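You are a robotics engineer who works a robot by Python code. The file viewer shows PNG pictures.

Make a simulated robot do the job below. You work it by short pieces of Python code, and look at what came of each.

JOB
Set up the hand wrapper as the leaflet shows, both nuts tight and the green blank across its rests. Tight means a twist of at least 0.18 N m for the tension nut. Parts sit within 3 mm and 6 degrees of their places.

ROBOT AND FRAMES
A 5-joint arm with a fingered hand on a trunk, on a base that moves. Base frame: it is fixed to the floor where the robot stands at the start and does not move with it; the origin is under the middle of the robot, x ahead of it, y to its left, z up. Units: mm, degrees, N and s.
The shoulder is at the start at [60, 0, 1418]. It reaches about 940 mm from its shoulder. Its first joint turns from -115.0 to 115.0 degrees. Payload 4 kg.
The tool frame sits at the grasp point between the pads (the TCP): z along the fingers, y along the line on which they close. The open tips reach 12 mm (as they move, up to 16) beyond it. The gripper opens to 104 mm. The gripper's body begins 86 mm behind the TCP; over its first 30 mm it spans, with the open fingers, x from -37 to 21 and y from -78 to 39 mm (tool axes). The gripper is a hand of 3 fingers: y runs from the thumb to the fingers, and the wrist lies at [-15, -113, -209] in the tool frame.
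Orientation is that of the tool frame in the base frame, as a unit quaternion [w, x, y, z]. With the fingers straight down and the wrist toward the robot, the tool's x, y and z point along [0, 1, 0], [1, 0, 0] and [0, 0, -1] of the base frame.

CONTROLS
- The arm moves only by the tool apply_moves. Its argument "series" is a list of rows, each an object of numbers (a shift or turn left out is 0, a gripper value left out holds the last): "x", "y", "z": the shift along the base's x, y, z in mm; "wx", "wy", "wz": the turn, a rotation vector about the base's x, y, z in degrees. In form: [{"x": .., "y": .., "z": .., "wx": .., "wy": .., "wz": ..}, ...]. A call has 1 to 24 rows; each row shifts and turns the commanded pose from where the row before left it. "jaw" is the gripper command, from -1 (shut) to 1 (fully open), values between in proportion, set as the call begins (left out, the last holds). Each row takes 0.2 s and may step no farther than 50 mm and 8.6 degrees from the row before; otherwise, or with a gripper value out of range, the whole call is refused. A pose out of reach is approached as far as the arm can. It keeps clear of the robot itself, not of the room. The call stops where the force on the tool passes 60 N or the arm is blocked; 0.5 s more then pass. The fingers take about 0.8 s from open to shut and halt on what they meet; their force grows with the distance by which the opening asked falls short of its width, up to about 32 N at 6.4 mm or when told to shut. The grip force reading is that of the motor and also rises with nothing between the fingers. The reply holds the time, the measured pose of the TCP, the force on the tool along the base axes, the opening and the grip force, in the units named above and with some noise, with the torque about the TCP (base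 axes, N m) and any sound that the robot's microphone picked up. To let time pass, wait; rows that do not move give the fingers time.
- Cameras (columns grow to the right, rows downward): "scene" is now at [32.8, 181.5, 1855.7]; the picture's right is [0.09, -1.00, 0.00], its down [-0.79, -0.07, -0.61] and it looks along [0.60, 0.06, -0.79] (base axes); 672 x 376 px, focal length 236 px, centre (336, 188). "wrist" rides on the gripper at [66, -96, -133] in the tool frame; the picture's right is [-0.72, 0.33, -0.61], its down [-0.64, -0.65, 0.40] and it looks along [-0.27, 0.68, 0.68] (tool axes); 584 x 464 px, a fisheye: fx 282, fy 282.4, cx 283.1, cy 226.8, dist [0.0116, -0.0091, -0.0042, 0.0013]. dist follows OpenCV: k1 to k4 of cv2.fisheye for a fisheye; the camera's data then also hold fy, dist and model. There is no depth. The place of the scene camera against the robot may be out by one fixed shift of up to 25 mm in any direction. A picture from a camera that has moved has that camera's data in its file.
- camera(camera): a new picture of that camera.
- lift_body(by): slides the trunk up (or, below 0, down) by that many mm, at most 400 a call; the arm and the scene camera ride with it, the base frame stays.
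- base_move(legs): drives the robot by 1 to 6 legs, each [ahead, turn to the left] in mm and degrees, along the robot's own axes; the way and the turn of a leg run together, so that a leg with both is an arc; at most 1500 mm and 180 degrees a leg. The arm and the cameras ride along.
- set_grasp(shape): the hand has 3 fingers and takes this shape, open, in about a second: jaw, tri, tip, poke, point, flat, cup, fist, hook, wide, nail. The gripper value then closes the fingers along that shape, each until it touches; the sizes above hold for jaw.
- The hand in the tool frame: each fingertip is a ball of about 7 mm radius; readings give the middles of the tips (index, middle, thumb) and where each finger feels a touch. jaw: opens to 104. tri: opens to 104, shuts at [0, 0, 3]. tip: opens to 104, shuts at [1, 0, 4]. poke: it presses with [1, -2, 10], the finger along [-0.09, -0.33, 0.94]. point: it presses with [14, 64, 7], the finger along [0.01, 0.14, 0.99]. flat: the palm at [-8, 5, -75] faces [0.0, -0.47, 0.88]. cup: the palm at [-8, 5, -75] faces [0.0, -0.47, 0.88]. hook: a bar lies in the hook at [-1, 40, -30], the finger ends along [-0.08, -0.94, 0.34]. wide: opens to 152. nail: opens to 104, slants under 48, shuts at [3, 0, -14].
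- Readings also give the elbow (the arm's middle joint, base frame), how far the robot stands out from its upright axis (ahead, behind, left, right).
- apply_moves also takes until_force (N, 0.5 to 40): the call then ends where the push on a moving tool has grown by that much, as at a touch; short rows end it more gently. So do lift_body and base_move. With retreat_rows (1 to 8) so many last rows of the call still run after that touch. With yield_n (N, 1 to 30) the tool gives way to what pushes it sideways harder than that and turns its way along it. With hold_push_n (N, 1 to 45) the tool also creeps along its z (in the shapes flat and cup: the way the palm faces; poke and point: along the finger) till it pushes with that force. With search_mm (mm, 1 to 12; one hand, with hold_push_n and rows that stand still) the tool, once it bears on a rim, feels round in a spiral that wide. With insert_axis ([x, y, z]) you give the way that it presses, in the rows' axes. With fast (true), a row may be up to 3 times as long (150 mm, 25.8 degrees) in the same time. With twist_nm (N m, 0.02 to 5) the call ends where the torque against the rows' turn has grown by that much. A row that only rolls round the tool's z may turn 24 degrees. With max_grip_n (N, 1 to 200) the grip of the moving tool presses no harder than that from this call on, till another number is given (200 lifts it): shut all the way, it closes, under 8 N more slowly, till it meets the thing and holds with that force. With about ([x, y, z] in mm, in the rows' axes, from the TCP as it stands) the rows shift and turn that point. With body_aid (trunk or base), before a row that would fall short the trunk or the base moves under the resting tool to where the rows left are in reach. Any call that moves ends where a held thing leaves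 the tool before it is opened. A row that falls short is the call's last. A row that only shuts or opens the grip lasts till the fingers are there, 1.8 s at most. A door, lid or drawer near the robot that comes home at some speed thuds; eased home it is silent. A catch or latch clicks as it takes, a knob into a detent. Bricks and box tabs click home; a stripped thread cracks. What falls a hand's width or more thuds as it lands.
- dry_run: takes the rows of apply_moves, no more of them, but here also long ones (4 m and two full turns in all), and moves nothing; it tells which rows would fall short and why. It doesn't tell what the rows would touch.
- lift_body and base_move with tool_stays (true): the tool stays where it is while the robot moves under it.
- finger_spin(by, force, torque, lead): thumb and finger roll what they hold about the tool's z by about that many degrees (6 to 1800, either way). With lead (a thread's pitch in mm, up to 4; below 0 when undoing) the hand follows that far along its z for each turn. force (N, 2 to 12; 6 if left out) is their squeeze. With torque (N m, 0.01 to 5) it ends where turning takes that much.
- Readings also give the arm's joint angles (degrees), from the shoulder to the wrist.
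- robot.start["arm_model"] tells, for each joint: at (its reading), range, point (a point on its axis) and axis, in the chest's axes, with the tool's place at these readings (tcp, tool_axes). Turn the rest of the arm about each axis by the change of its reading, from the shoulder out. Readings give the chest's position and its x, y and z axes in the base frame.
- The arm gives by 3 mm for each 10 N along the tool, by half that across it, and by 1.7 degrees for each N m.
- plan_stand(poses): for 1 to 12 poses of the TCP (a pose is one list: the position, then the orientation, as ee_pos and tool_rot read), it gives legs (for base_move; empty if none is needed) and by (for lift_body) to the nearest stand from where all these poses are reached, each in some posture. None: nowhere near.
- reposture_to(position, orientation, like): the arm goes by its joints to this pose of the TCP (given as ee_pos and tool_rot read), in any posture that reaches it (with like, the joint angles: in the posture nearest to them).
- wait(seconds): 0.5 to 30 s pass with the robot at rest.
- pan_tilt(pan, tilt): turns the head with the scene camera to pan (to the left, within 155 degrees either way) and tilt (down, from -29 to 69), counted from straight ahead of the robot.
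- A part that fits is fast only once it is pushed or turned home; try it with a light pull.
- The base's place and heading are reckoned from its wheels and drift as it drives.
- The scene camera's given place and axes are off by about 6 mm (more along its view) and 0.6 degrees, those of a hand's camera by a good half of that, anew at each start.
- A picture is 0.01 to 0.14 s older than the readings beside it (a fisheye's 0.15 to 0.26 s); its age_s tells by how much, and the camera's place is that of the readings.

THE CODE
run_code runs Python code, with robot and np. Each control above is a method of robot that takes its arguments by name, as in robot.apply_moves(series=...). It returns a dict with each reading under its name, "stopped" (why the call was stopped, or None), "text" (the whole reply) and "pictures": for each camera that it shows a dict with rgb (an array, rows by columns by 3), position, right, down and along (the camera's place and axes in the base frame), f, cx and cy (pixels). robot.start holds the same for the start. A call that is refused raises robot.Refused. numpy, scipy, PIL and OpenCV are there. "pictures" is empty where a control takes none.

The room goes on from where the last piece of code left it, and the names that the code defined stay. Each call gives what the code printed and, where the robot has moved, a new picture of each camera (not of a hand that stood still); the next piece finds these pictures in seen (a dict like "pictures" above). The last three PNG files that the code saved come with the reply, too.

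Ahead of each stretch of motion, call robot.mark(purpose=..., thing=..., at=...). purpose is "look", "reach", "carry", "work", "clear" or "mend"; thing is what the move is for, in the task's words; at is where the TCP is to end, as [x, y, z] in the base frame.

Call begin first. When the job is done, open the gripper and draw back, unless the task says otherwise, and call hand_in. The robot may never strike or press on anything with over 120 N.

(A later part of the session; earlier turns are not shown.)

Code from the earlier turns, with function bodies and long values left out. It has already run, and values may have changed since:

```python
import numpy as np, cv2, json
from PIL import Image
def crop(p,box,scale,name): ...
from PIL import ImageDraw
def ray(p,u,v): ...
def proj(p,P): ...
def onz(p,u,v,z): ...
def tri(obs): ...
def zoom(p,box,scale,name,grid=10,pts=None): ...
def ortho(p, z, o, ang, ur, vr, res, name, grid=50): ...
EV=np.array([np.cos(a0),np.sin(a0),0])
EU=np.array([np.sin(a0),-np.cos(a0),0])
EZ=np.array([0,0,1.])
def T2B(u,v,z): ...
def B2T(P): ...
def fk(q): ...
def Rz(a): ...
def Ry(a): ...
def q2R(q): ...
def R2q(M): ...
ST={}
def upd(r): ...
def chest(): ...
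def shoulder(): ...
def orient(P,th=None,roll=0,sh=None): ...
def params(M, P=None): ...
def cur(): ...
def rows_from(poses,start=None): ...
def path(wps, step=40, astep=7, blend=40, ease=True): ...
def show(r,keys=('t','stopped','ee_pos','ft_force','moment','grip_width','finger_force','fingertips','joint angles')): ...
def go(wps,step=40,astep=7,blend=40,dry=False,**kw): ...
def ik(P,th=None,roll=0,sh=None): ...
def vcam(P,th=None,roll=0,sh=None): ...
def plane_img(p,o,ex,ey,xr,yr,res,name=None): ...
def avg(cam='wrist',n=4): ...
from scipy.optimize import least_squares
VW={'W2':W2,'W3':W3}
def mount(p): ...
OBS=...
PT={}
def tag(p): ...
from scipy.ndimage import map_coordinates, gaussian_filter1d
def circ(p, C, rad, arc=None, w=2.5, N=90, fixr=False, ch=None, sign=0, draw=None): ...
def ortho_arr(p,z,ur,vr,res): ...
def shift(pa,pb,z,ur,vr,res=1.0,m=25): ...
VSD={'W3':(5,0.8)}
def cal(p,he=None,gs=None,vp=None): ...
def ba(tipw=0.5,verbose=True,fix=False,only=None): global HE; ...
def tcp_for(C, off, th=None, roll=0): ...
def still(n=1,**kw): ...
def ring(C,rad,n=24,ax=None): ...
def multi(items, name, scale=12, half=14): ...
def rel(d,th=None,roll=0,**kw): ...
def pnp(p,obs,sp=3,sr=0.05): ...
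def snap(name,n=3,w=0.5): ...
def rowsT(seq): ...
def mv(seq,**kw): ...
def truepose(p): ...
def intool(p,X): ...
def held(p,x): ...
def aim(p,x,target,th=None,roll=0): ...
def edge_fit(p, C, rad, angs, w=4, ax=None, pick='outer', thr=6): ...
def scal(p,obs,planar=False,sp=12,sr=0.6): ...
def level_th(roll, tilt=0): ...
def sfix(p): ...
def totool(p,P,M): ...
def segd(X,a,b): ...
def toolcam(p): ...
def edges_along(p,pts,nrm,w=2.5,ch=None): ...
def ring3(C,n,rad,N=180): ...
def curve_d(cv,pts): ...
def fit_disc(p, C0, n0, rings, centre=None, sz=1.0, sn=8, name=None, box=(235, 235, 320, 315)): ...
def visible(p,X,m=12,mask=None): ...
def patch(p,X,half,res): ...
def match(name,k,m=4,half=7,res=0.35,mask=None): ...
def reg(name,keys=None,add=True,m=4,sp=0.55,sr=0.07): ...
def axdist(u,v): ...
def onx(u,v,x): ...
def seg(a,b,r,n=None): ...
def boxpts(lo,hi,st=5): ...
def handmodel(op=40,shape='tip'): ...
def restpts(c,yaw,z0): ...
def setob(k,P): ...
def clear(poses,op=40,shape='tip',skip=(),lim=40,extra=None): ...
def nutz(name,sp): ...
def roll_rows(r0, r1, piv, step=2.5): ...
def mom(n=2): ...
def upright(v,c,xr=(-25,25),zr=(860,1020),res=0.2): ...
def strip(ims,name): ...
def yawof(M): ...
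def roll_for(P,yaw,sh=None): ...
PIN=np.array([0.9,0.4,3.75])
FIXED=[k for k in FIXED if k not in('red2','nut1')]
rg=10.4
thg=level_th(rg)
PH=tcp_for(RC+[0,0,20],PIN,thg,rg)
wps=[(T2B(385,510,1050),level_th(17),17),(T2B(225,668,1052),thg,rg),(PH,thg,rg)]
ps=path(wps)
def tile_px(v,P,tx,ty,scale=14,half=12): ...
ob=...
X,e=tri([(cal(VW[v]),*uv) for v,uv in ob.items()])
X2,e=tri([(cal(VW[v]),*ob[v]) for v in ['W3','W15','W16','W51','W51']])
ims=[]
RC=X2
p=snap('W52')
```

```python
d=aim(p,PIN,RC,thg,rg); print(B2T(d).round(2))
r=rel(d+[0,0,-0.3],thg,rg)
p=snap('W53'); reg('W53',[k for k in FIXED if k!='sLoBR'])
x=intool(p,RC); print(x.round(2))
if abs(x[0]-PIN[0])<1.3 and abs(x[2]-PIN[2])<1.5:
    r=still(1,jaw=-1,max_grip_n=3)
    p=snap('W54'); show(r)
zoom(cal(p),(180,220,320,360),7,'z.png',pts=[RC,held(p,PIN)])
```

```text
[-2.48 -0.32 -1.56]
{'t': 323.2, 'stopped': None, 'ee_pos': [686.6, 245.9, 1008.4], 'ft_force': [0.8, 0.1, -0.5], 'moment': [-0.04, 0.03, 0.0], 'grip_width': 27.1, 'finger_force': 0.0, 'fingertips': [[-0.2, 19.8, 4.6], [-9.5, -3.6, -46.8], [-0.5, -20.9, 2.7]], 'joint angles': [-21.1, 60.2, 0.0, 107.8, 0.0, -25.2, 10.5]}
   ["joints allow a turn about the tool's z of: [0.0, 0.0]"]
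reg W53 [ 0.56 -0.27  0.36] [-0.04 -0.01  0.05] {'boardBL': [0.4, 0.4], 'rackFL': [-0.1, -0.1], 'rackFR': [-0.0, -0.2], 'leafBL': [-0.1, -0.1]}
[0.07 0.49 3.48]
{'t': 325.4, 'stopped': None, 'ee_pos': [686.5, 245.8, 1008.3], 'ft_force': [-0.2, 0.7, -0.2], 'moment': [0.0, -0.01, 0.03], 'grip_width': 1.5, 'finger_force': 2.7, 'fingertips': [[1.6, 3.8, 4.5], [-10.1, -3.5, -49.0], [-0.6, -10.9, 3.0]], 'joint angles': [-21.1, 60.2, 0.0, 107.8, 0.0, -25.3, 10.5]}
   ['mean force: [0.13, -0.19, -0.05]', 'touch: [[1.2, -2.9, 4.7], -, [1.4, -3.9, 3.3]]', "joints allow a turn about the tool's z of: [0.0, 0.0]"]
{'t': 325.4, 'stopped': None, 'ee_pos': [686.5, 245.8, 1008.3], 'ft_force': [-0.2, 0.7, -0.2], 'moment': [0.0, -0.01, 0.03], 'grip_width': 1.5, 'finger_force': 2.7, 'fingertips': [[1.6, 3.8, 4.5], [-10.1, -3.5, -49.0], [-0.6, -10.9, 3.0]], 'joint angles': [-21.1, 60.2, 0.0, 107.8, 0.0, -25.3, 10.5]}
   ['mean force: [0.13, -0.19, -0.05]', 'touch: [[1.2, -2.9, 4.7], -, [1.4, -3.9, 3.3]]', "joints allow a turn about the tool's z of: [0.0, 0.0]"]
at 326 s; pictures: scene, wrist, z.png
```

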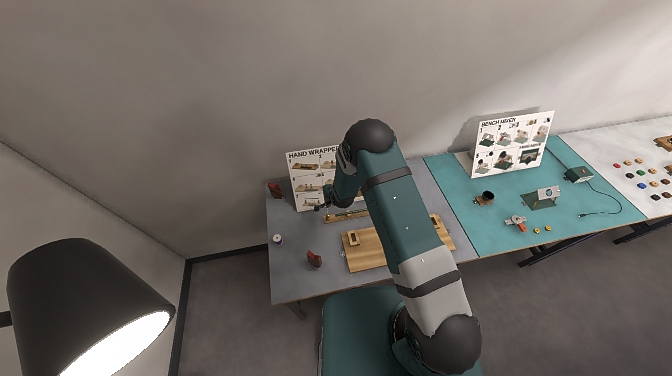

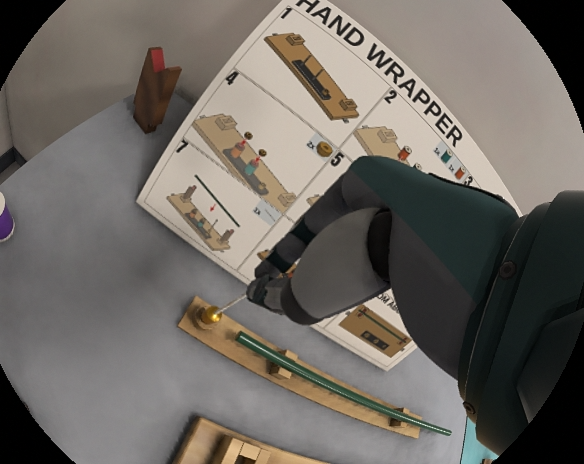

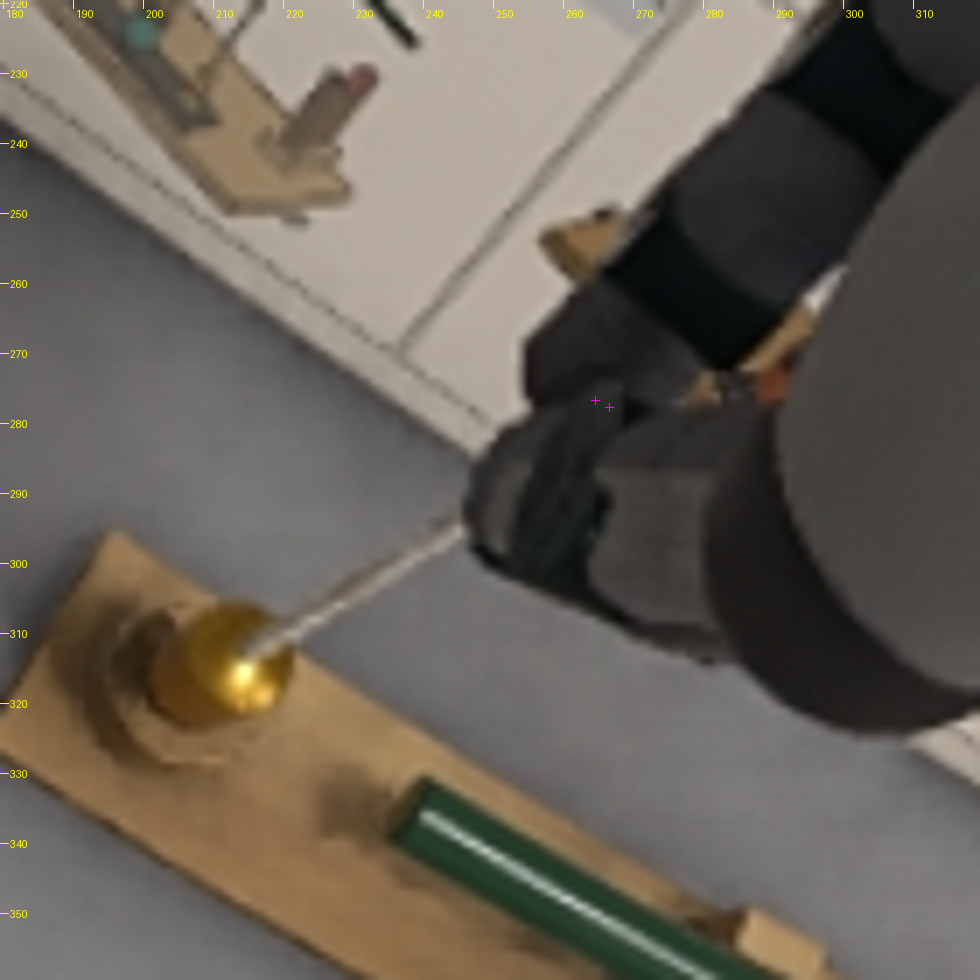

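```python
SK=T2B(583.5,473.1,909)
robot.mark(purpose='carry',thing='guide rod',at=(SK+[0,0,124]).round(1).tolist())
r=mv([(0,1,5),(0,1,10),(0,0,12),(0,0,8)])
p=snap('W55'); reg('W55',[k for k in FIXED if k!='sLoBR'])
zoom(cal(p),(160,220,320,360),7,'z.png')
```

```text
{'t': 327.2, 'stopped': None, 'ee_pos': [688.5, 249.6, 1045.8], 'ft_force': [-0.4, -0.5, -0.3], 'moment': [0.02, 0.03, -0.01], 'grip_width': 0.2, 'finger_force': 2.8, 'fingertips': [[1.1, 2.5, 3.8], [-8.8, -3.7, -51.9], [-0.6, -10.9, 3.0]], 'joint angles': [-21.3, 54.6, 0.0, 110.3, 0.0, -22.2, 10.6]}
   ['touch: [[1.1, -2.1, 4.1], -, [1.0, -4.6, 2.9]]', "joints allow a turn about the tool's z of: [0.0, 0.0]"]
reg W55 [0.25 0.17 0.01] [-0.02 -0.02  0.05] {'sLiBL': [0.1, -0.8], 'boardBL': [0.3, 0.5], 'rackFL': [-0.2, 0.1], 'rackFR': [0.0, -0.0], 'leafBL': [-0.2, -0.0]}
at 328 s; pictures: scene, wrist, z.png
```

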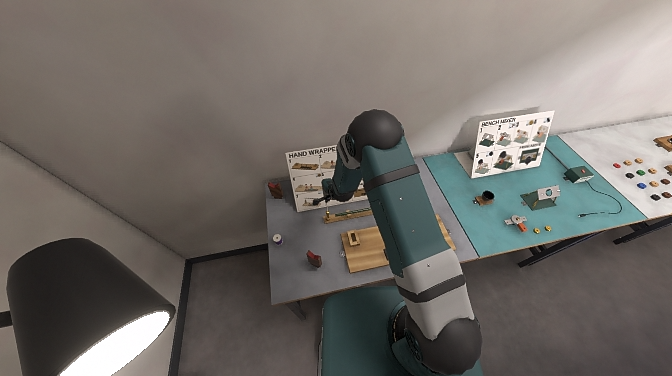

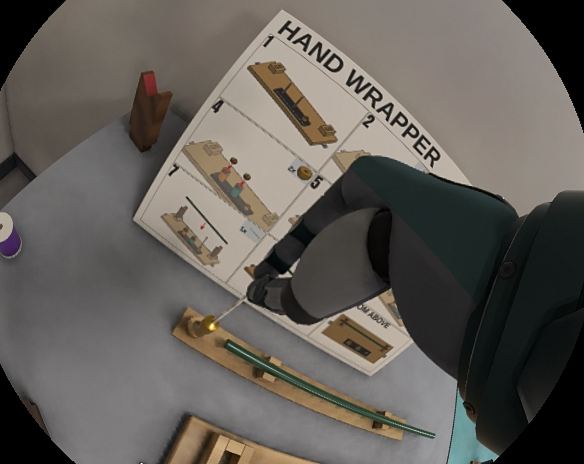

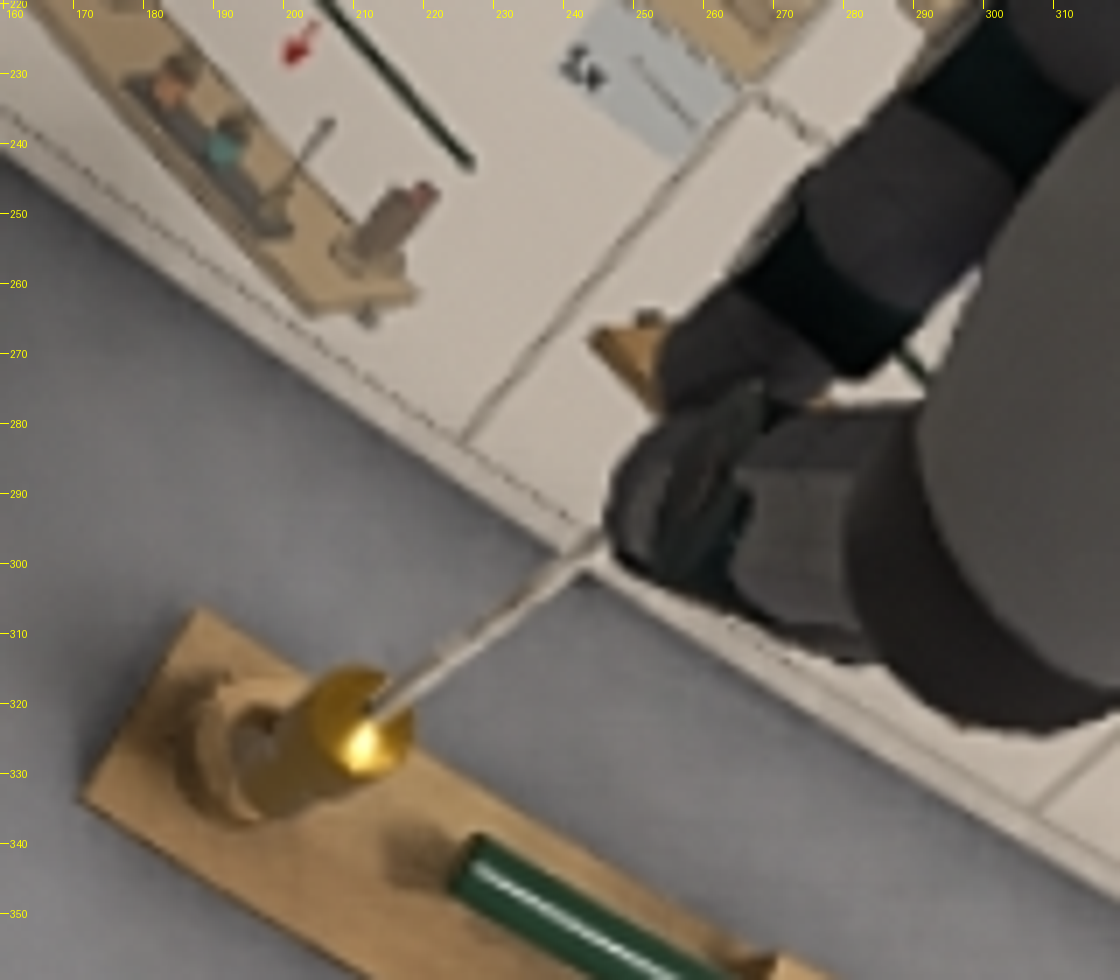

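```python
def edgefit(p,model,x0,prior=None,w=2.0,its=4,fs=0.3,mask=None):
    # model(x)-> (N,3) outline points,(N,3) outward directions
    im=np.asarray(p['rgb'],float); x=np.array(x0,float)
    for it in range(its):
        X,Nn=model(x); uv=proj(p,X); n=proj(p,X+0.2*Nn)-uv; n/=np.linalg.norm(n,axis=1)[:,None]
        t=np.linspace(-w,w,33); q=uv[:,None,:]+n[:,None,:]*t[None,:,None]
        pr=np.stack([map_coordinates(im[...,c],[q[...,1],q[...,0]],order=3,mode='nearest') for c in range(3)],-1)
        g=np.linalg.norm(np.gradient(gaussian_filter1d(pr,1.5,axis=1),t,axis=1),axis=-1)
        j=g.argmax(1); st=g[np.arange(len(j)),j]; ok=(j>1)&(j<31)&(st>6)
        if mask is not None: ok&=mask(uv)
        E=uv+n*t[j][:,None]; wt=np.clip(st/25,0,1)*ok
        def f(y):
            r=((proj(p,model(y)[0])-E)*n).sum(1)*wt/fs
            return r if prior is None else np.r_[r,prior(y)]
        so=least_squares(f,x,loss='cauchy',f_scale=1.5); x=so.x; w=max(1.2,w*0.75)
    rr=so.fun[:len(ok)][ok]*fs
    return x,(int(ok.sum()),len(ok),round(float(np.sqrt(np.median(rr**2))),2))
def cyl_outline(cam,A,d,s0,s1,rad,n=8,cap0=False,cap1=False):
    # silhouette of a cylinder about A+s*d
    X=[];Nn=[]
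    v=cam-(A+d*s0); v=v-d*(v@d); D=np.linalg.norm(v); v/=D; e=np.cross(d,v); c=rad/D; s_=np.sqrt(1-c*c)
    for sg in(1,-1):
        nn=v*c+sg*e*s_
        for s in np.linspace(s0+0.1*(s1-s0),s1-0.1*(s1-s0),n): X.append(A+d*s+rad*nn); Nn.append(nn)
    for flag,s,sg in((cap0,s0,-1),(cap1,s1,1)):
        if flag:
            side=v if (cam-(A+d*s))@(d*sg)<0 else -v
            for a in np.radians(np.linspace(-75,75,11)):
                nn=side*np.cos(a)+e*np.sin(a); X.append(A+d*s+rad*nn); Nn.append(nn)
    return np.array(X),np.array(Nn)
def gdir(a,b): d=np.tan(np.radians(a))*EU+np.tan(np.radians(b))*EV-EZ; return d/np.linalg.norm(d)
def guide_model(cam,A,d,LP=139.2,rod=(35,90)):
    parts=[cyl_outline(cam,A,d,100.2,117,7.5,7,cap0=True),cyl_outline(cam,A,d,124,LP,6,7,cap1=True),cyl_outline(cam,A,d,rod[0],rod[1],1.5,8)]
    return np.vstack([a for a,b in parts]),np.vstack([b for a,b in parts])
def dots(p,X,box,scale,name,X2=None):
    im=Image.fromarray(np.asarray(p['rgb']).astype(np.uint8)).crop(box); im=im.resize((im.width*scale,im.height*scale),Image.BICUBIC); d=ImageDraw.Draw(im)
    for XX,col in((X,(255,0,255)),(X2,(0,255,255))):
        if XX is None: continue
        for u,v in proj(p,np.array(XX)):
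            a,b=(u-box[0]+.5)*scale,(v-box[1]+.5)*scale; d.ellipse([a-1.5,b-1.5,a+1.5,b+1.5],fill=col)
    if name: im.save(name)
    return im
def pivot(): f=np.array(ST['fingertips']); return (f[0]+f[2])/2
c=cal(p); A0=held(p,pivot()); cam=c['position']
# first guess from the collar's tip
d0=ray(c,212,322.5); b=(cam-A0)@d0; s=-b+np.sqrt(b*b-((cam-A0)@(cam-A0)-97.2**2)); q=B2T(cam+s*d0-A0); a0=np.degrees(np.arctan(q[:2]/-q[2])); print(a0)
mod=lambda x:guide_model(cam,A0+x[2:5],gdir(x[0],x[1]),x[5])
x,q=edgefit(c,mod,[*a0,0,0,0,139.2],prior=lambda x:np.r_[x[2:5]/0.7,(x[5]-139.2)/3]); print(x.round(2),q)
dots(c,mod(x)[0],(180,285,255,345),14,'z.png')
```

```text
[ 1.38731798 -3.69567356]
[ 6.6000e-01 -2.9500e+00  4.0000e-02 -1.2700e+00 -5.9000e-01  1.3764e+02] (66, 66, 0.19)
at 328 s; pictures: z.png
```

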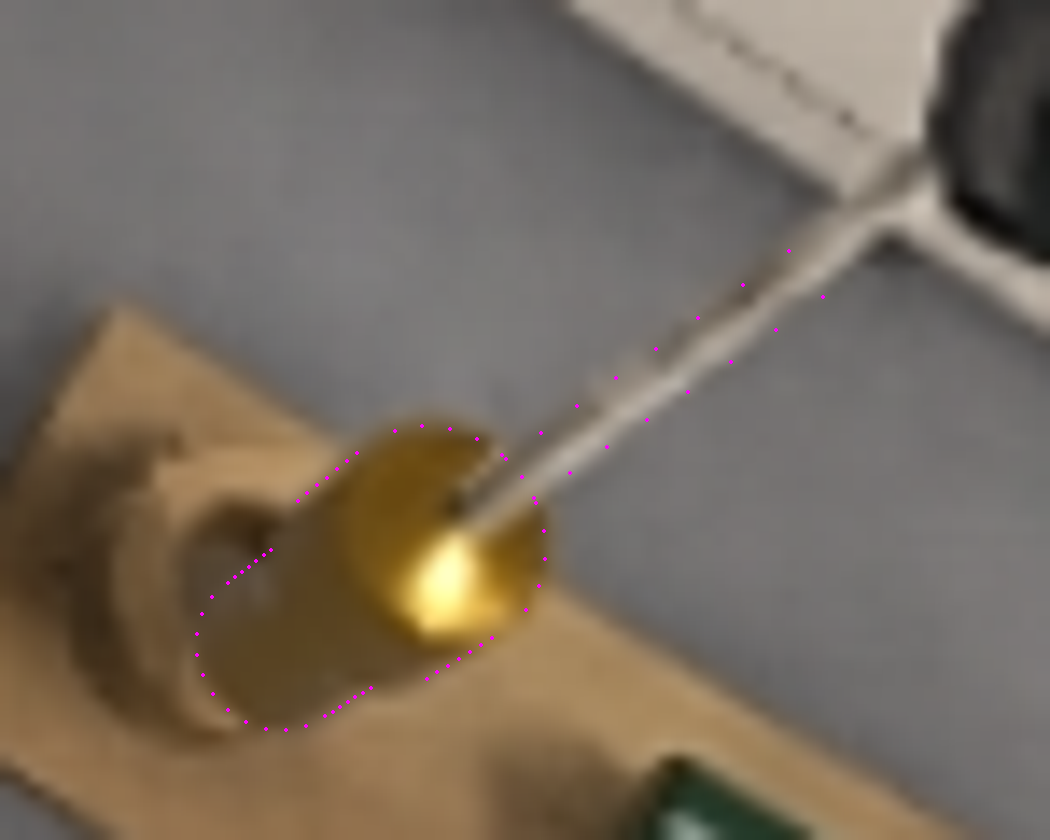

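```python
def pinch_axis(): f=np.array(ST['fingertips']); n=f[0]-f[2]; return n/np.linalg.norm(n)
def solve_axis(C,off,N,yaw=0,dip=0,x0=(135,-30),sh=None):
    def f(x):
        P=np.array(C,float)
        for _ in range(3): M,_a=orient(P,x[0],x[1],sh); P=np.array(C)-M@off
        n=B2T(M@N); return [np.degrees(np.arctan2(n[0],n[1]))-yaw,np.degrees(np.arcsin(n[2]))+dip]
    so=least_squares(f,x0); th,ro=so.x
    P=np.array(C,float)
    for _ in range(4): M,_a=orient(P,th,ro,sh); P=np.array(C)-M@off
    return P,th,ro
N=pinch_axis(); PV=pivot(); print(N,PV)
wps=[]
for C in [T2B(215,690,1078),T2B(380,640,1080),T2B(540,570,1078),SK+[0,0,139+12]]:
    w=solve_axis(C,PV,N,yaw=0); wps.append(w); print(B2T(w[0]).round(),round(w[1],1),round(w[2],1),ik(*w))
ps=path(wps,step=32,astep=5,blend=70); print(len(ps),clear(ps,2,'tip',skip=('guide','guidefoot'),lim=50))
A=np.array([B2T(P+M@PV) for P,M in ps]); print('peg to sp2',np.hypot(A[:,0]-505.6,A[:,1]-473.7).min())
```

```text
[0.12563673 0.99031301 0.05912316] [ 0.25 -4.2   3.4 ]
[ 216.  694. 1081.] 139.8 15.9 [ 39.3  48.3 118.6 -27.1  15.9]
[ 380.  644. 1084.] 138.7 -7.2 [ 21.7  45.3 127.  -33.5  -7.2]
[ 539.  574. 1082.] 131.0 -33.7 [  2.8  48.  130.9 -48.  -33.7]
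[ 582.  477. 1063.] 120.2 -51.3 [ -7.5  59.4 138.6 -77.8 -51.3]
17 {}
peg to sp2 71.58157148973339
at 328 s; pictures: none, as the robot has not moved
```

```python
dr=robot.dry_run(series=rows_from(ps))['text']; print(dr)
if 'short' not in dr or 'no row' in dr.lower():
    r=go(wps,step=32,astep=5,blend=70)
    p=snap('W56',w=1.0); reg('W56',[k for k in FIXED if k!='sLoBR'])
    zoom(cal(p),(60,170,300,340),5,'z.png',pts=[SK,held(p,pivot())+[0,0,-139]])
```

```text
every row is in reach
fingertips at the last pose, as now bent (base frame): [[727.0, -210.0, 1059.0], [699.0, -191.0, 1107.0], [716.0, -218.0, 1060.0]]
{'t': 331.6, 'stopped': None, 'ee_pos': [724.8, -210.4, 1063.3], 'ft_force': [0.1, 0.0, -0.7], 'moment': [-0.02, 0.01, 0.01], 'grip_width': 0.2, 'finger_force': 3.1, 'fingertips': [[1.1, 2.5, 3.8], [-9.5, -4.1, -52.5], [-0.6, -10.9, 3.0]], 'joint angles': [28.9, 59.1, 0.0, 138.0, 0.0, -76.8, -51.3]}
   ['touch: [[1.2, -1.7, 3.5], -, [1.1, -4.1, 3.6]]', "joints allow a turn about the tool's z of: [0.0, 0.0]"]
no features
at 333 s; pictures: scene, wrist, z.png
```

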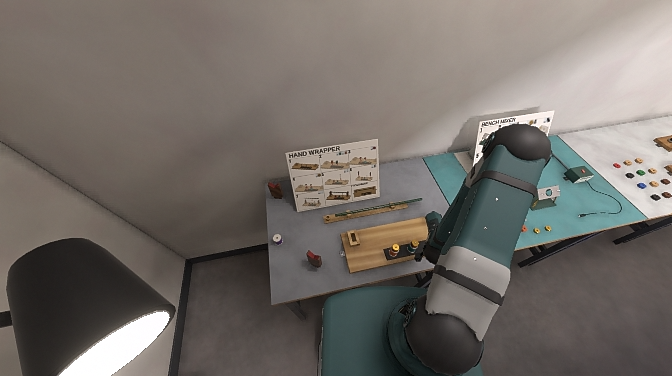

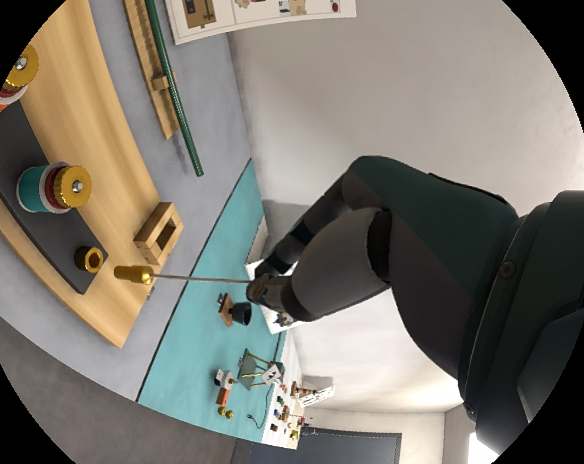

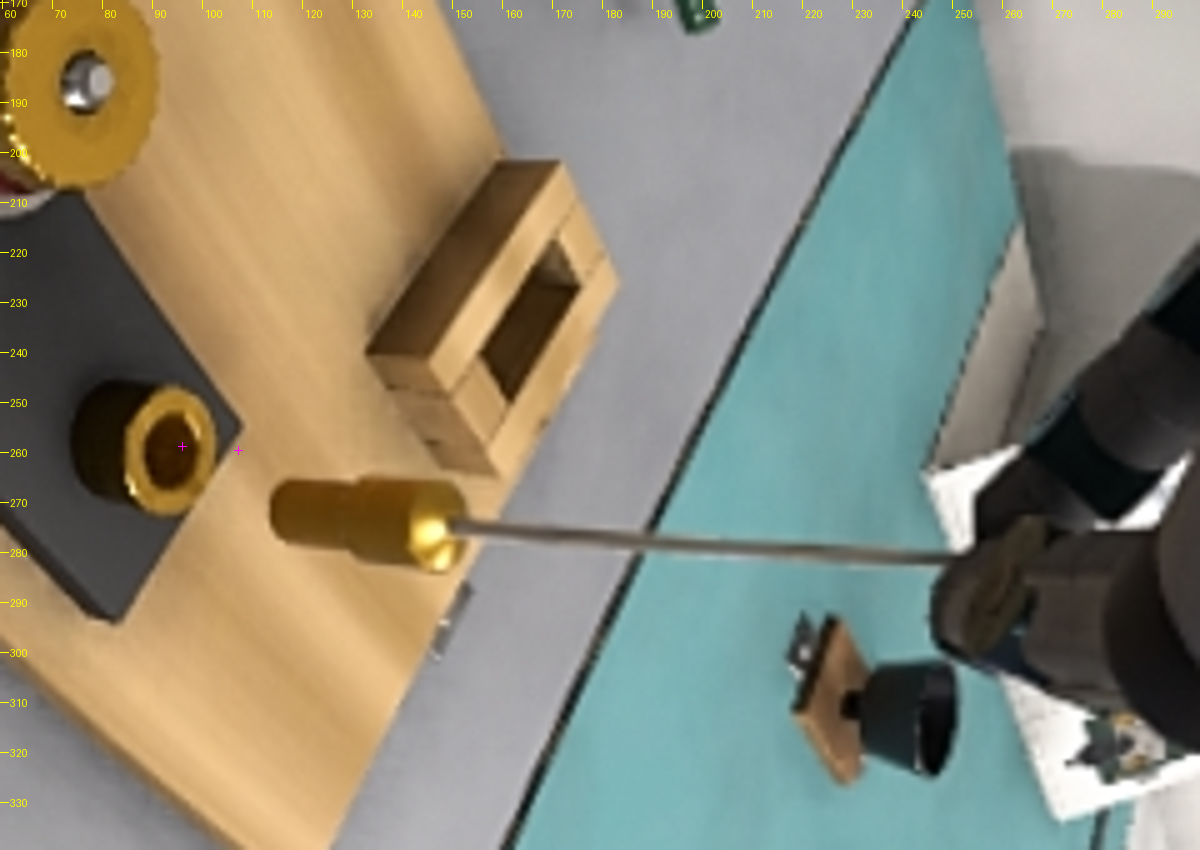

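```python
p=VW['W56']; c=cal(p)
its=[(p,*proj(c,PT[k]),k) for k in ['sp2t','sp1t','rackFR']]+[(p,*proj(c,SK),'SK')]
multi(its,'m.png',scale=12,half=14)
A0=held(p,pivot()); cam=c['position']
d0=ray(c,148.5,274.3); b=(cam-A0)@d0; s=-b+np.sqrt(b*b-((cam-A0)@(cam-A0)-97.2**2)); q=B2T(cam+s*d0-A0); a0=np.degrees(np.arctan(q[:2]/-q[2])); print(a0)
mod=lambda x:guide_model(cam,A0+x[2:5],gdir(x[0],x[1]),x[5])
x,q=edgefit(c,mod,[*a0,0,0,0,138.5],prior=lambda x:np.r_[x[2:5]/0.7,(x[5]-138.5)/1.5]); print(x.round(2),q, B2T(A0+x[2:5]+x[5]*gdir(*x[:2])).round(1))
dots(c,mod(x)[0],(70,235,200,295),10,'z.png')
```

```text
[ 5.97332944 -0.18279133]
[ 9.4700e+00  1.5500e+00  2.6000e-01  4.0000e-02 -5.1500e+00  1.4198e+02] (66, 66, 0.24) [608.8 479.7 914.9]
at 333 s; pictures: m.png, z.png
```

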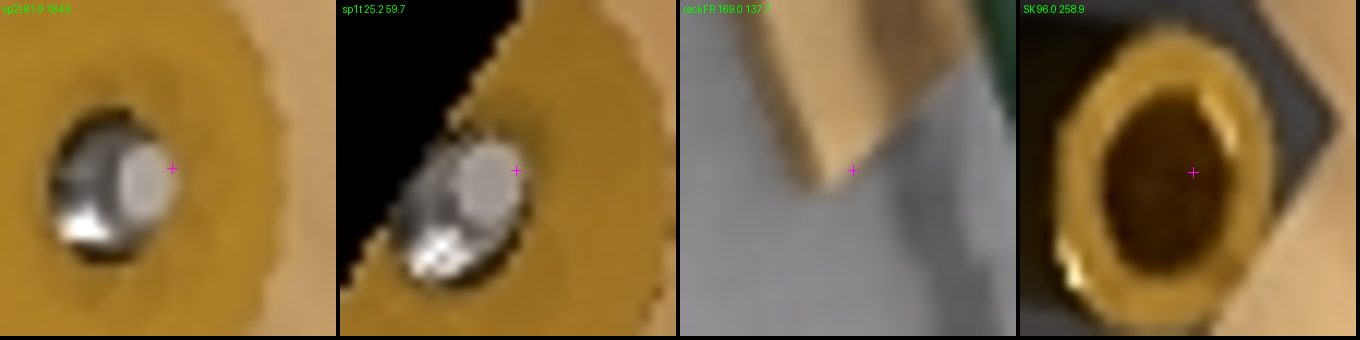

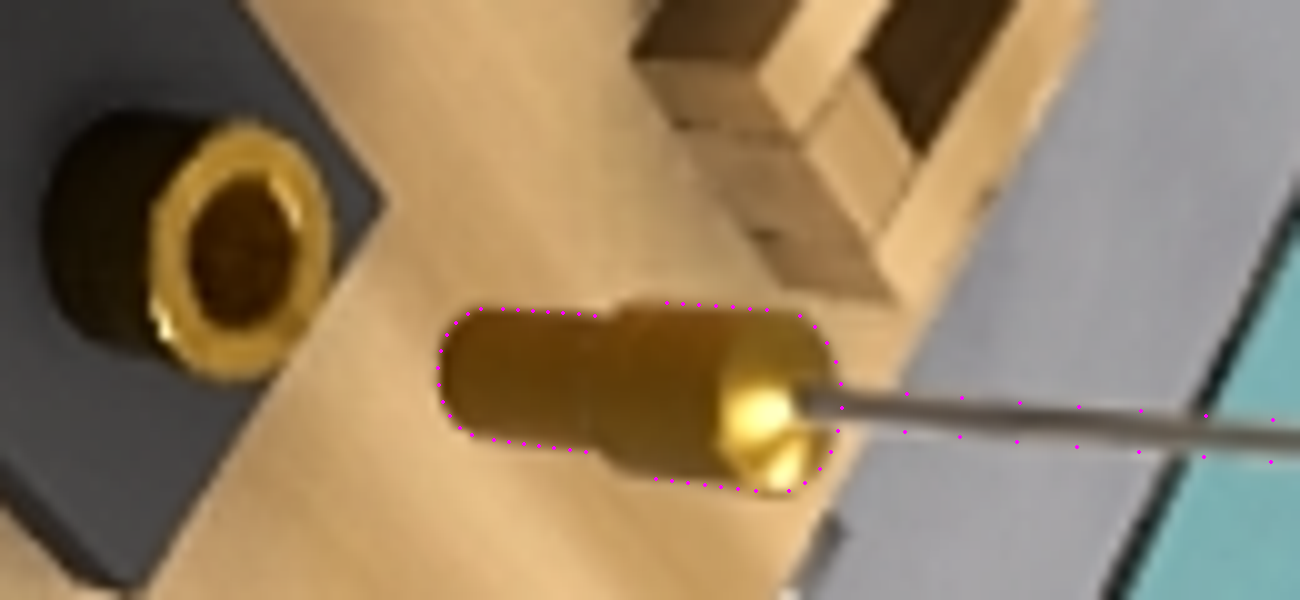

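```python
def tpx(it,tx,ty,scale=12,half=14):
    return int(round(it[1]))-half+tx/scale-.5,int(round(it[2]))-half+ty/scale-.5
o56={'sp2t':tpx(its[0],147,182),'sp1t':tpx(its[1],150,181),'rackFR':tpx(its[2],147,186)}
PT['SK']=SK; o56['SK']=tpx(its[3],146,182)
vp,e=pnp(p,o56,1.0,0.4); print(B2T(vp[:3]).round(2),vp[3:].round(2),e.round(1)); p['vp']=vp; VSD['W56']=(1.0,0.4)
# sizes from the rack pictures
def gm2(cam,A,d,s0,rc,s1=117,rp=None,LP=None,rod=(35,90),rr=1.3):
    parts=[cyl_outline(cam,A,d,s0,s1,rc,7,cap0=True),cyl_outline(cam,A,d,rod[0],rod[1],rr,8)]
    if LP: parts.append(cyl_outline(cam,A,d,124,LP,rp,7,cap1=True))
    return np.vstack([a for a,b in parts]),np.vstack([b for a,b in parts])
for v in ['W28','W29','W51','W52','W53']:
    cc=cal(VW[v]); m=lambda x:gm2(cc['position'],RC+x[2]*EU+x[3]*EV,gdir(0.2,0.1),x[0],x[1],rod=(50,90),s1=112)
    x,q=edgefit(cc,m,[100.2,7.4,0,0],prior=lambda x:x[2:4]/0.15); print(v,x.round(2),q)
```

```text
[0.04 0.03 0.47] [ 0.05 -0.39  0.2 ] [-0.2 -0.1  0.2  0.1  0.  -0.3  0.1  0.3]
W28 [ 9.966e+01  7.330e+00 -1.000e-01  7.000e-02] (41, 41, 0.22)
W29 [99.86  7.39  0.16 -0.11] (41, 41, 0.17)
W51 [ 9.766e+01  6.640e+00  1.300e-01 -4.000e-02] (41, 41, 0.38)
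W52 [ 9.761e+01  6.630e+00  9.000e-02 -4.000e-02] (40, 41, 0.38)
W53 [ 9.876e+01  7.010e+00 -2.900e-01  5.000e-02] (41, 41, 0.37)
at 333 s; pictures: none, as the robot has not moved
```

```python
def gfit(p,x0,LPsd=3,LP0=139,name='z.png',box=(70,235,200,295),peg=True):
    c=cal(p); cam=c['position']; A0=held(p,p.get('piv',pivot())); Nw=truepose(p)[1]@p.get('N',pinch_axis())
    m=lambda x:gm2(cam,A0+x[2:5],gdir(x[0],x[1]),99.8,7.4,rp=x[6],LP=x[5] if peg else None,rr=1.2)
    x,q=edgefit(c,m,[*x0,0,0,0,LP0,5.9],prior=lambda x:np.r_[x[2:5]/0.15,(x[5]-LP0)/LPsd,(x[6]-5.9)/0.2,np.degrees(gdir(x[0],x[1])@Nw)/2])
    B=A0+x[2:5]+x[5]*gdir(*x[:2]); print('lean',x[:2].round(2),'dA',B2T(x[2:5]).round(2),'LP',x[5:].round(2),q,'peg end',B2T(B).round(2),'N',B2T(Nw).round(3))
    dots(c,m(x)[0],box,10,name,ring(SKc,6.6,24)+ring(SKc,11,36))
    return x,A0+x[2:5],gdir(*x[:2]),B
p['piv']=pivot(); p['N']=pinch_axis()
SKc,rad,q=circ(cal(p),SK,6.6,w=1.5); print(B2T(SKc).round(2),rad,q); S2,rad2,q=circ(cal(p),SK,11,w=1.5); print(B2T(S2).round(2),rad2,q)
x,A,d,B=gfit(p,[6,0])
```

```text
[583.56 473.04 909.  ] 6.570469141493551 (82, 0.17)
[583.52 473.16 909.  ] 10.922523672779322 (70, 0.18)
lean [7.17 0.31] dA [-0.32  0.27 -0.05] LP [138.11   5.81] (66, 66, 0.17) peg end [602.14 477.53 924.38] N [-0.006  1.     0.005]
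at 333 s; pictures: z.png
```

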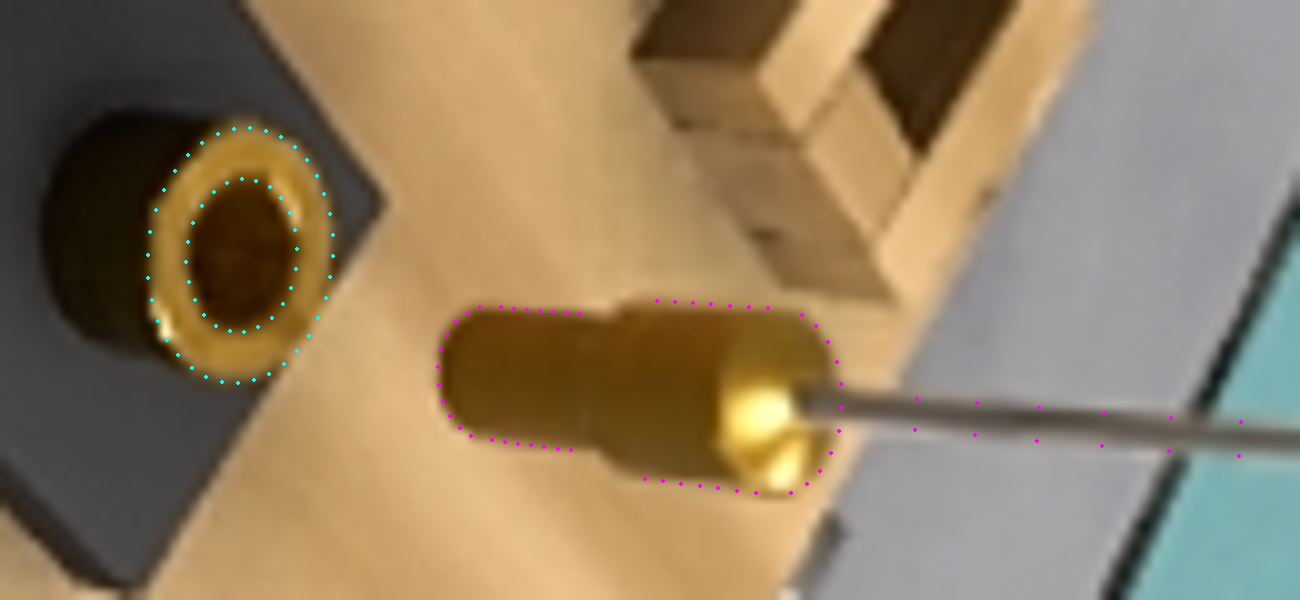

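```python
def regS(name,sp=0.6,sr=0.4):
    p=VW[name]; p['vp']=VW['W56']['vp'].copy()
    obs={}
    for k in ['sp2t','sp1t','rackFR','plBR','plFR','sRoFL','sRoBL','sRoBR','sRiBR','sRiFL','boardFR']:
        if k in PT and k in OBS:
            uv=match(name,k)
            if uv is not None: obs[k]=uv
    if obs:
        f=lambda x:np.r_[np.concatenate([(proj(cal(p,vp=x),PT[k])-uv)/0.25 for k,uv in obs.items()]),(x[:3]-VW['W56']['vp'][:3])/sp,(x[3:]-VW['W56']['vp'][3:])/0.12]
        so=least_squares(f,p['vp'],loss='soft_l1',f_scale=2); p['vp']=so.x
        print('reg',name,B2T(so.x[:3]).round(2),so.x[3:].round(2),{k:(e*0.25).round(1).tolist() for k,e in zip(obs,so.fun[:-6].reshape(-1,2))})
    p['piv']=pivot(); p['N']=pinch_axis()
for k in ('sp2t','sp1t','rackFR'): OBS[k]['W56']=o56[k]
c=cal(VW['W56'])
ortho(c,900.4,T2B(0,0,0),34.4,(625,690),(530,620),0.1,'g1.png',grid=10)
ortho(c,891,T2B(0,0,0),34.4,(560,640),(435,515),0.1,'g2.png',grid=10)
p=snap('W57',w=2.0); regS('W57')
x,A,d,B=gfit(p,x[:2],LP0=138.2)
```

```text
reg W57 [0.06 0.09 0.39] [ 0.05 -0.32  0.23] {'sp2t': [0.0, 0.0], 'rackFR': [-0.1, -0.0]}
lean [ 6.47 -0.3 ] dA [-0.65  0.47 -0.03] LP [138.19   5.71] (65, 66, 0.14) peg end [600.07 476.37 923.88] N [-0.006  1.     0.004]
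at 335 s; pictures: scene, wrist, g1.png, g2.png, z.png
```

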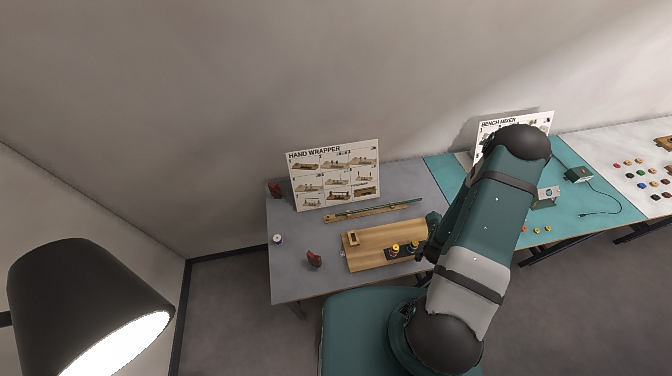

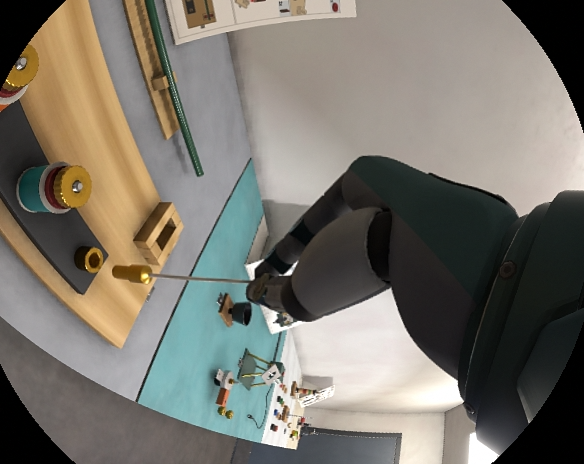

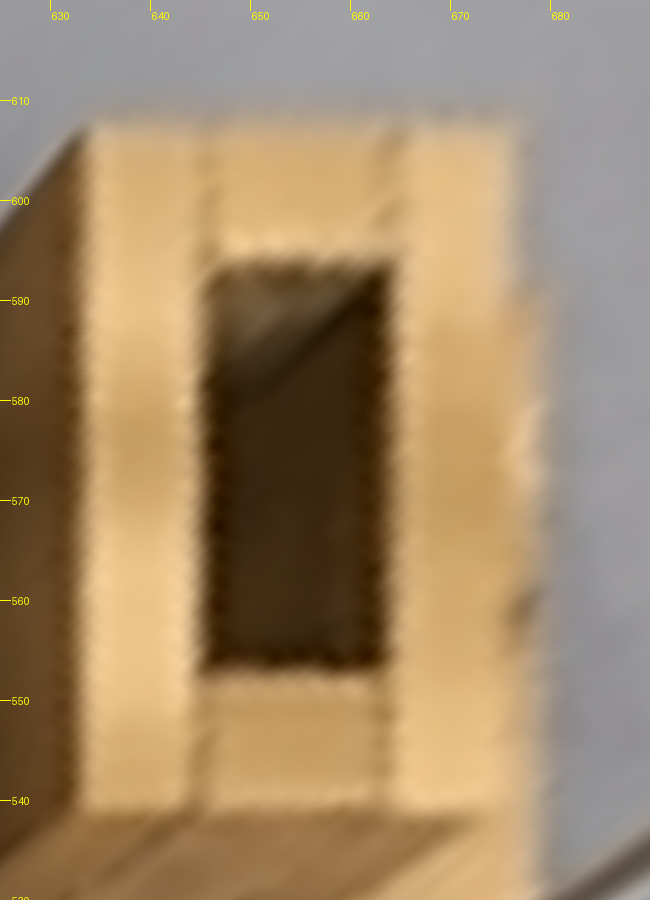

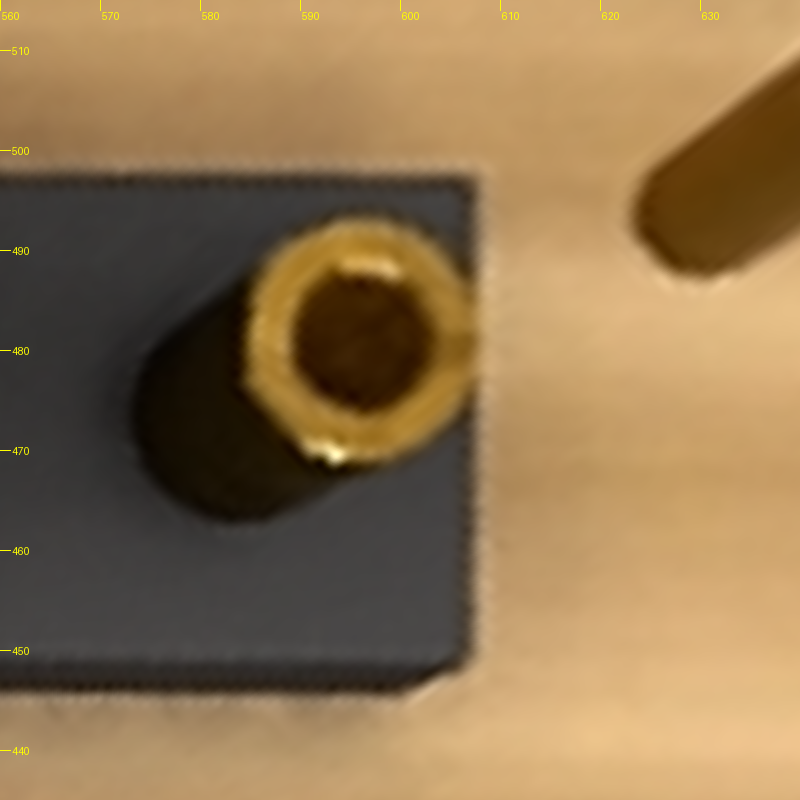

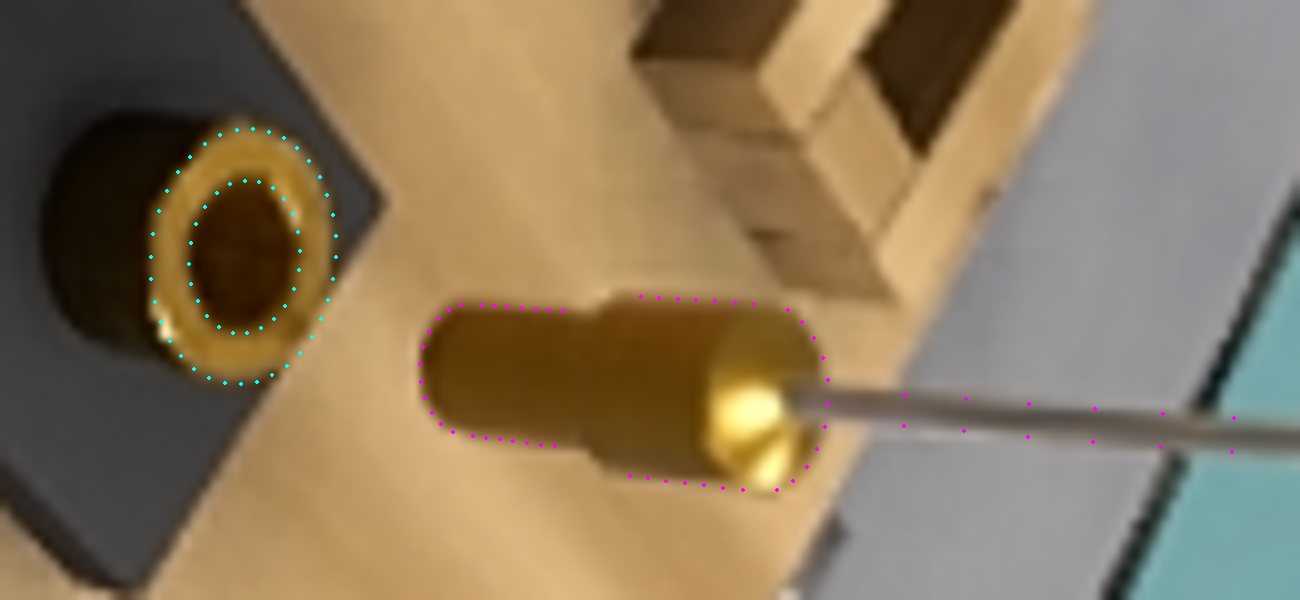

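```python
c=cal(VW['W56'])
for k,q in dict(plBR=(607.7,497.6,891),sRoFL=(633,538.8,900.4),sRoBL=(633.6,607.7,900.4),sRoBR=(676.3,607.5,900.4),sRiBR=(664.2,594,900.4),sRiFL=(645.1,553.1,900.4)).items():
    PT[k]=T2B(*q); OBS[k]={'W56':tuple(proj(c,PT[k]))}
for i in range(3):
    p=snap('W58',w=10); regS('W58'); x,A,d,B=gfit(p,x[:2]*[0.7,1],LP0=138.2,LPsd=0.5)
print(ST['fingertips'],ST['grip_width'])
```

```text
reg W58 [-0.18 -0.05  0.55] [-0.01 -0.37  0.23] {'sp2t': [-0.1, -0.0], 'rackFR': [-0.3, -0.1], 'plBR': [0.1, -0.0], 'sRoFL': [-0.0, 0.1], 'sRoBL': [0.2, 0.0], 'sRoBR': [0.0, 0.0], 'sRiBR': [0.1, 0.0], 'sRiFL': [-0.0, -0.0]}
lean [6.34 0.02] dA [-0.57  0.43 -0.04] LP [138.29   5.72] (66, 66, 0.16) peg end [599.68 476.96 924.1 ] N [-0.006  1.     0.004]
reg W58 [-0.16 -0.05  0.54] [-0.01 -0.37  0.24] {'sp2t': [-0.1, -0.0], 'rackFR': [-0.3, -0.1], 'plBR': [0.1, -0.0], 'sRoFL': [-0.0, 0.0], 'sRoBL': [0.2, 0.0], 'sRoBR': [0.1, 0.1], 'sRiBR': [-0.0, 0.0], 'sRiFL': [0.0, 0.0]}
lean [ 6.3  -0.02] dA [-0.6   0.44 -0.06] LP [138.13   5.72] (66, 66, 0.15) peg end [599.54 476.9  924.21] N [-0.006  1.     0.004]
reg W58 [-0.16 -0.04  0.52] [-0.01 -0.38  0.23] {'sp2t': [-0.1, -0.0], 'rackFR': [-0.3, -0.1], 'plBR': [0.1, -0.0], 'sRoFL': [0.0, 0.0], 'sRoBL': [0.2, 0.0], 'sRoBR': [0.1, 0.1], 'sRiBR': [-0.0, 0.0], 'sRiFL': [0.0, -0.0]}
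lean [6.32 0.01] dA [-0.59  0.44 -0.05] LP [138.23   5.73] (66, 66, 0.21) peg end [599.64 476.95 924.11] N [-0.006  1.     0.004]
[[1.1, 2.5, 3.8], [-9.5, -4.1, -52.5], [-0.6, -10.9, 3.0]] 0.2
at 365 s; pictures: scene, wrist, z.png
```

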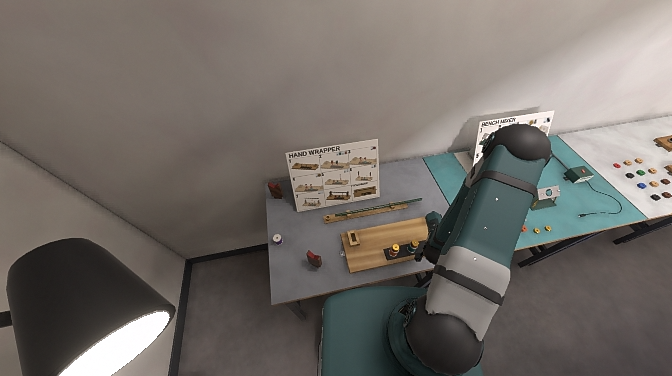

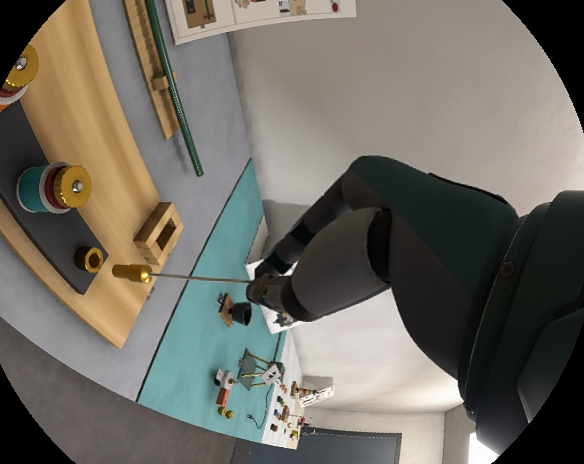

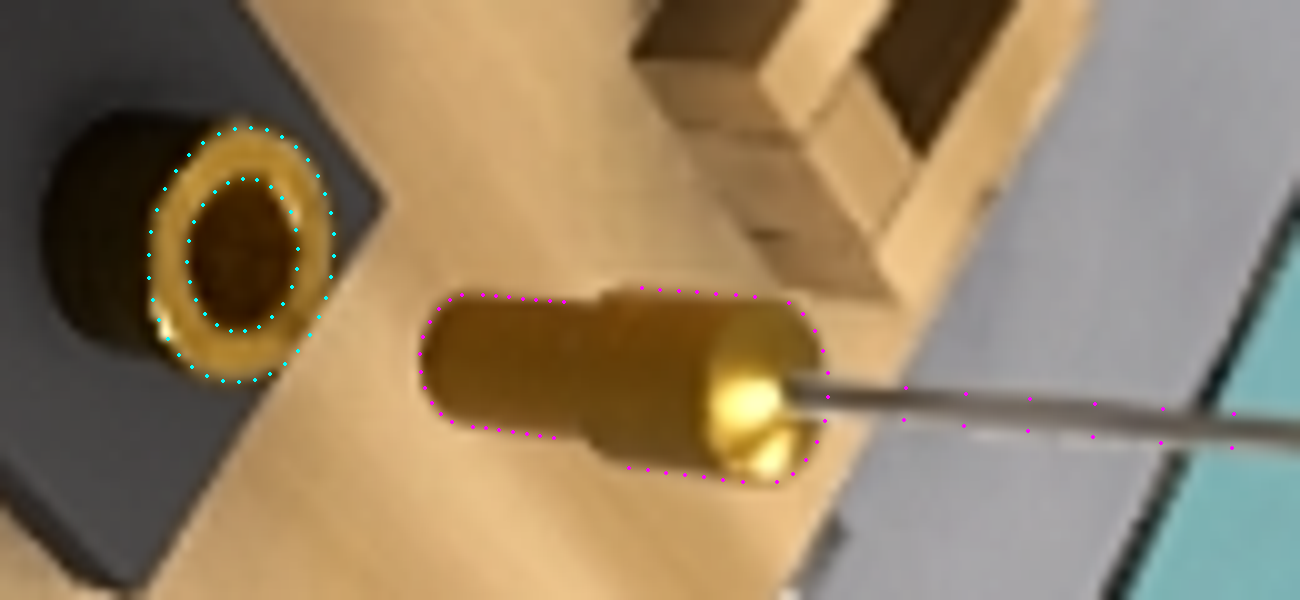

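```python
def dreg(p):
    # true pose minus read pose, as a function mapping a read pose to the true one
    Pt,Mt=truepose(p); Q=Mt@p['M'].T; return Pt-p['P'],Q
bt=intool(p,B); at_=intool(p,A); dP,Q=dreg(p)
tgt=SKc+[0,0,3.0]
P,th,ro=solve_axis(tgt-dP,p['M'].T@Q@p['M']@bt,p['N'],yaw=2.0); M,_=orient(P,th,ro)
dd=B2T(Q@M@(bt-at_)); print(B2T(P-p['P']).round(1),th,ro,'lean then',np.degrees(np.arctan(dd[:2]/-dd[2])).round(1))
r=go([(cur()[0]+(P-p['P']),th,ro)],step=8,astep=1.5,until_force=3)
p=snap('W59',w=4); regS('W59')
x,A,d,B=gfit(p,np.degrees(np.arctan(dd[:2]/-dd[2])),LP0=138.2,LPsd=0.3,box=(70,235,170,295)); print(B2T(B-SKc).round(2))
```

```text
[ -5.7  -3.8 -11.3] 123.0277595939477 -47.44666391444432 lean then [ 2.1 -0. ]
{'t': 366.1, 'stopped': None, 'ee_pos': [716.7, -208.8, 1052.8], 'ft_force': [0.6, -1.1, -1.4], 'moment': [-0.04, -0.02, -0.02], 'grip_width': 0.2, 'finger_force': 2.8, 'fingertips': [[1.1, 2.5, 3.8], [-9.5, -4.1, -52.5], [-0.6, -10.9, 3.0]], 'joint angles': [29.3, 59.5, 0.0, 138.1, 0.0, -74.7, -47.6]}
   ['touch: [[0.4, -1.6, 3.9], -, [1.1, -3.7, 4.2]]', "joints allow a turn about the tool's z of: [0.0, 0.0]"]
reg W59 [ 0.05 -1.05  0.44] [-0.05 -0.24  0.19] {'sp2t': [-0.0, -0.0], 'rackFR': [-0.1, -0.2], 'plBR': [0.1, 0.5], 'sRoFL': [-0.1, 0.0], 'sRoBL': [0.2, -0.2], 'sRoBR': [0.0, -0.0], 'sRiBR': [-0.0, 0.2], 'sRiFL': [-0.1, -0.1]}
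lean [ 4.32 -0.14] dA [-0.6   0.45 -0.01] LP [147.51   5.76] (66, 66, 0.19) peg end [589.07 469.64 903.42] N [0.033 0.999 0.004]
[ 5.51 -3.4  -5.58]
at 370 s; pictures: scene, wrist, z.png
```

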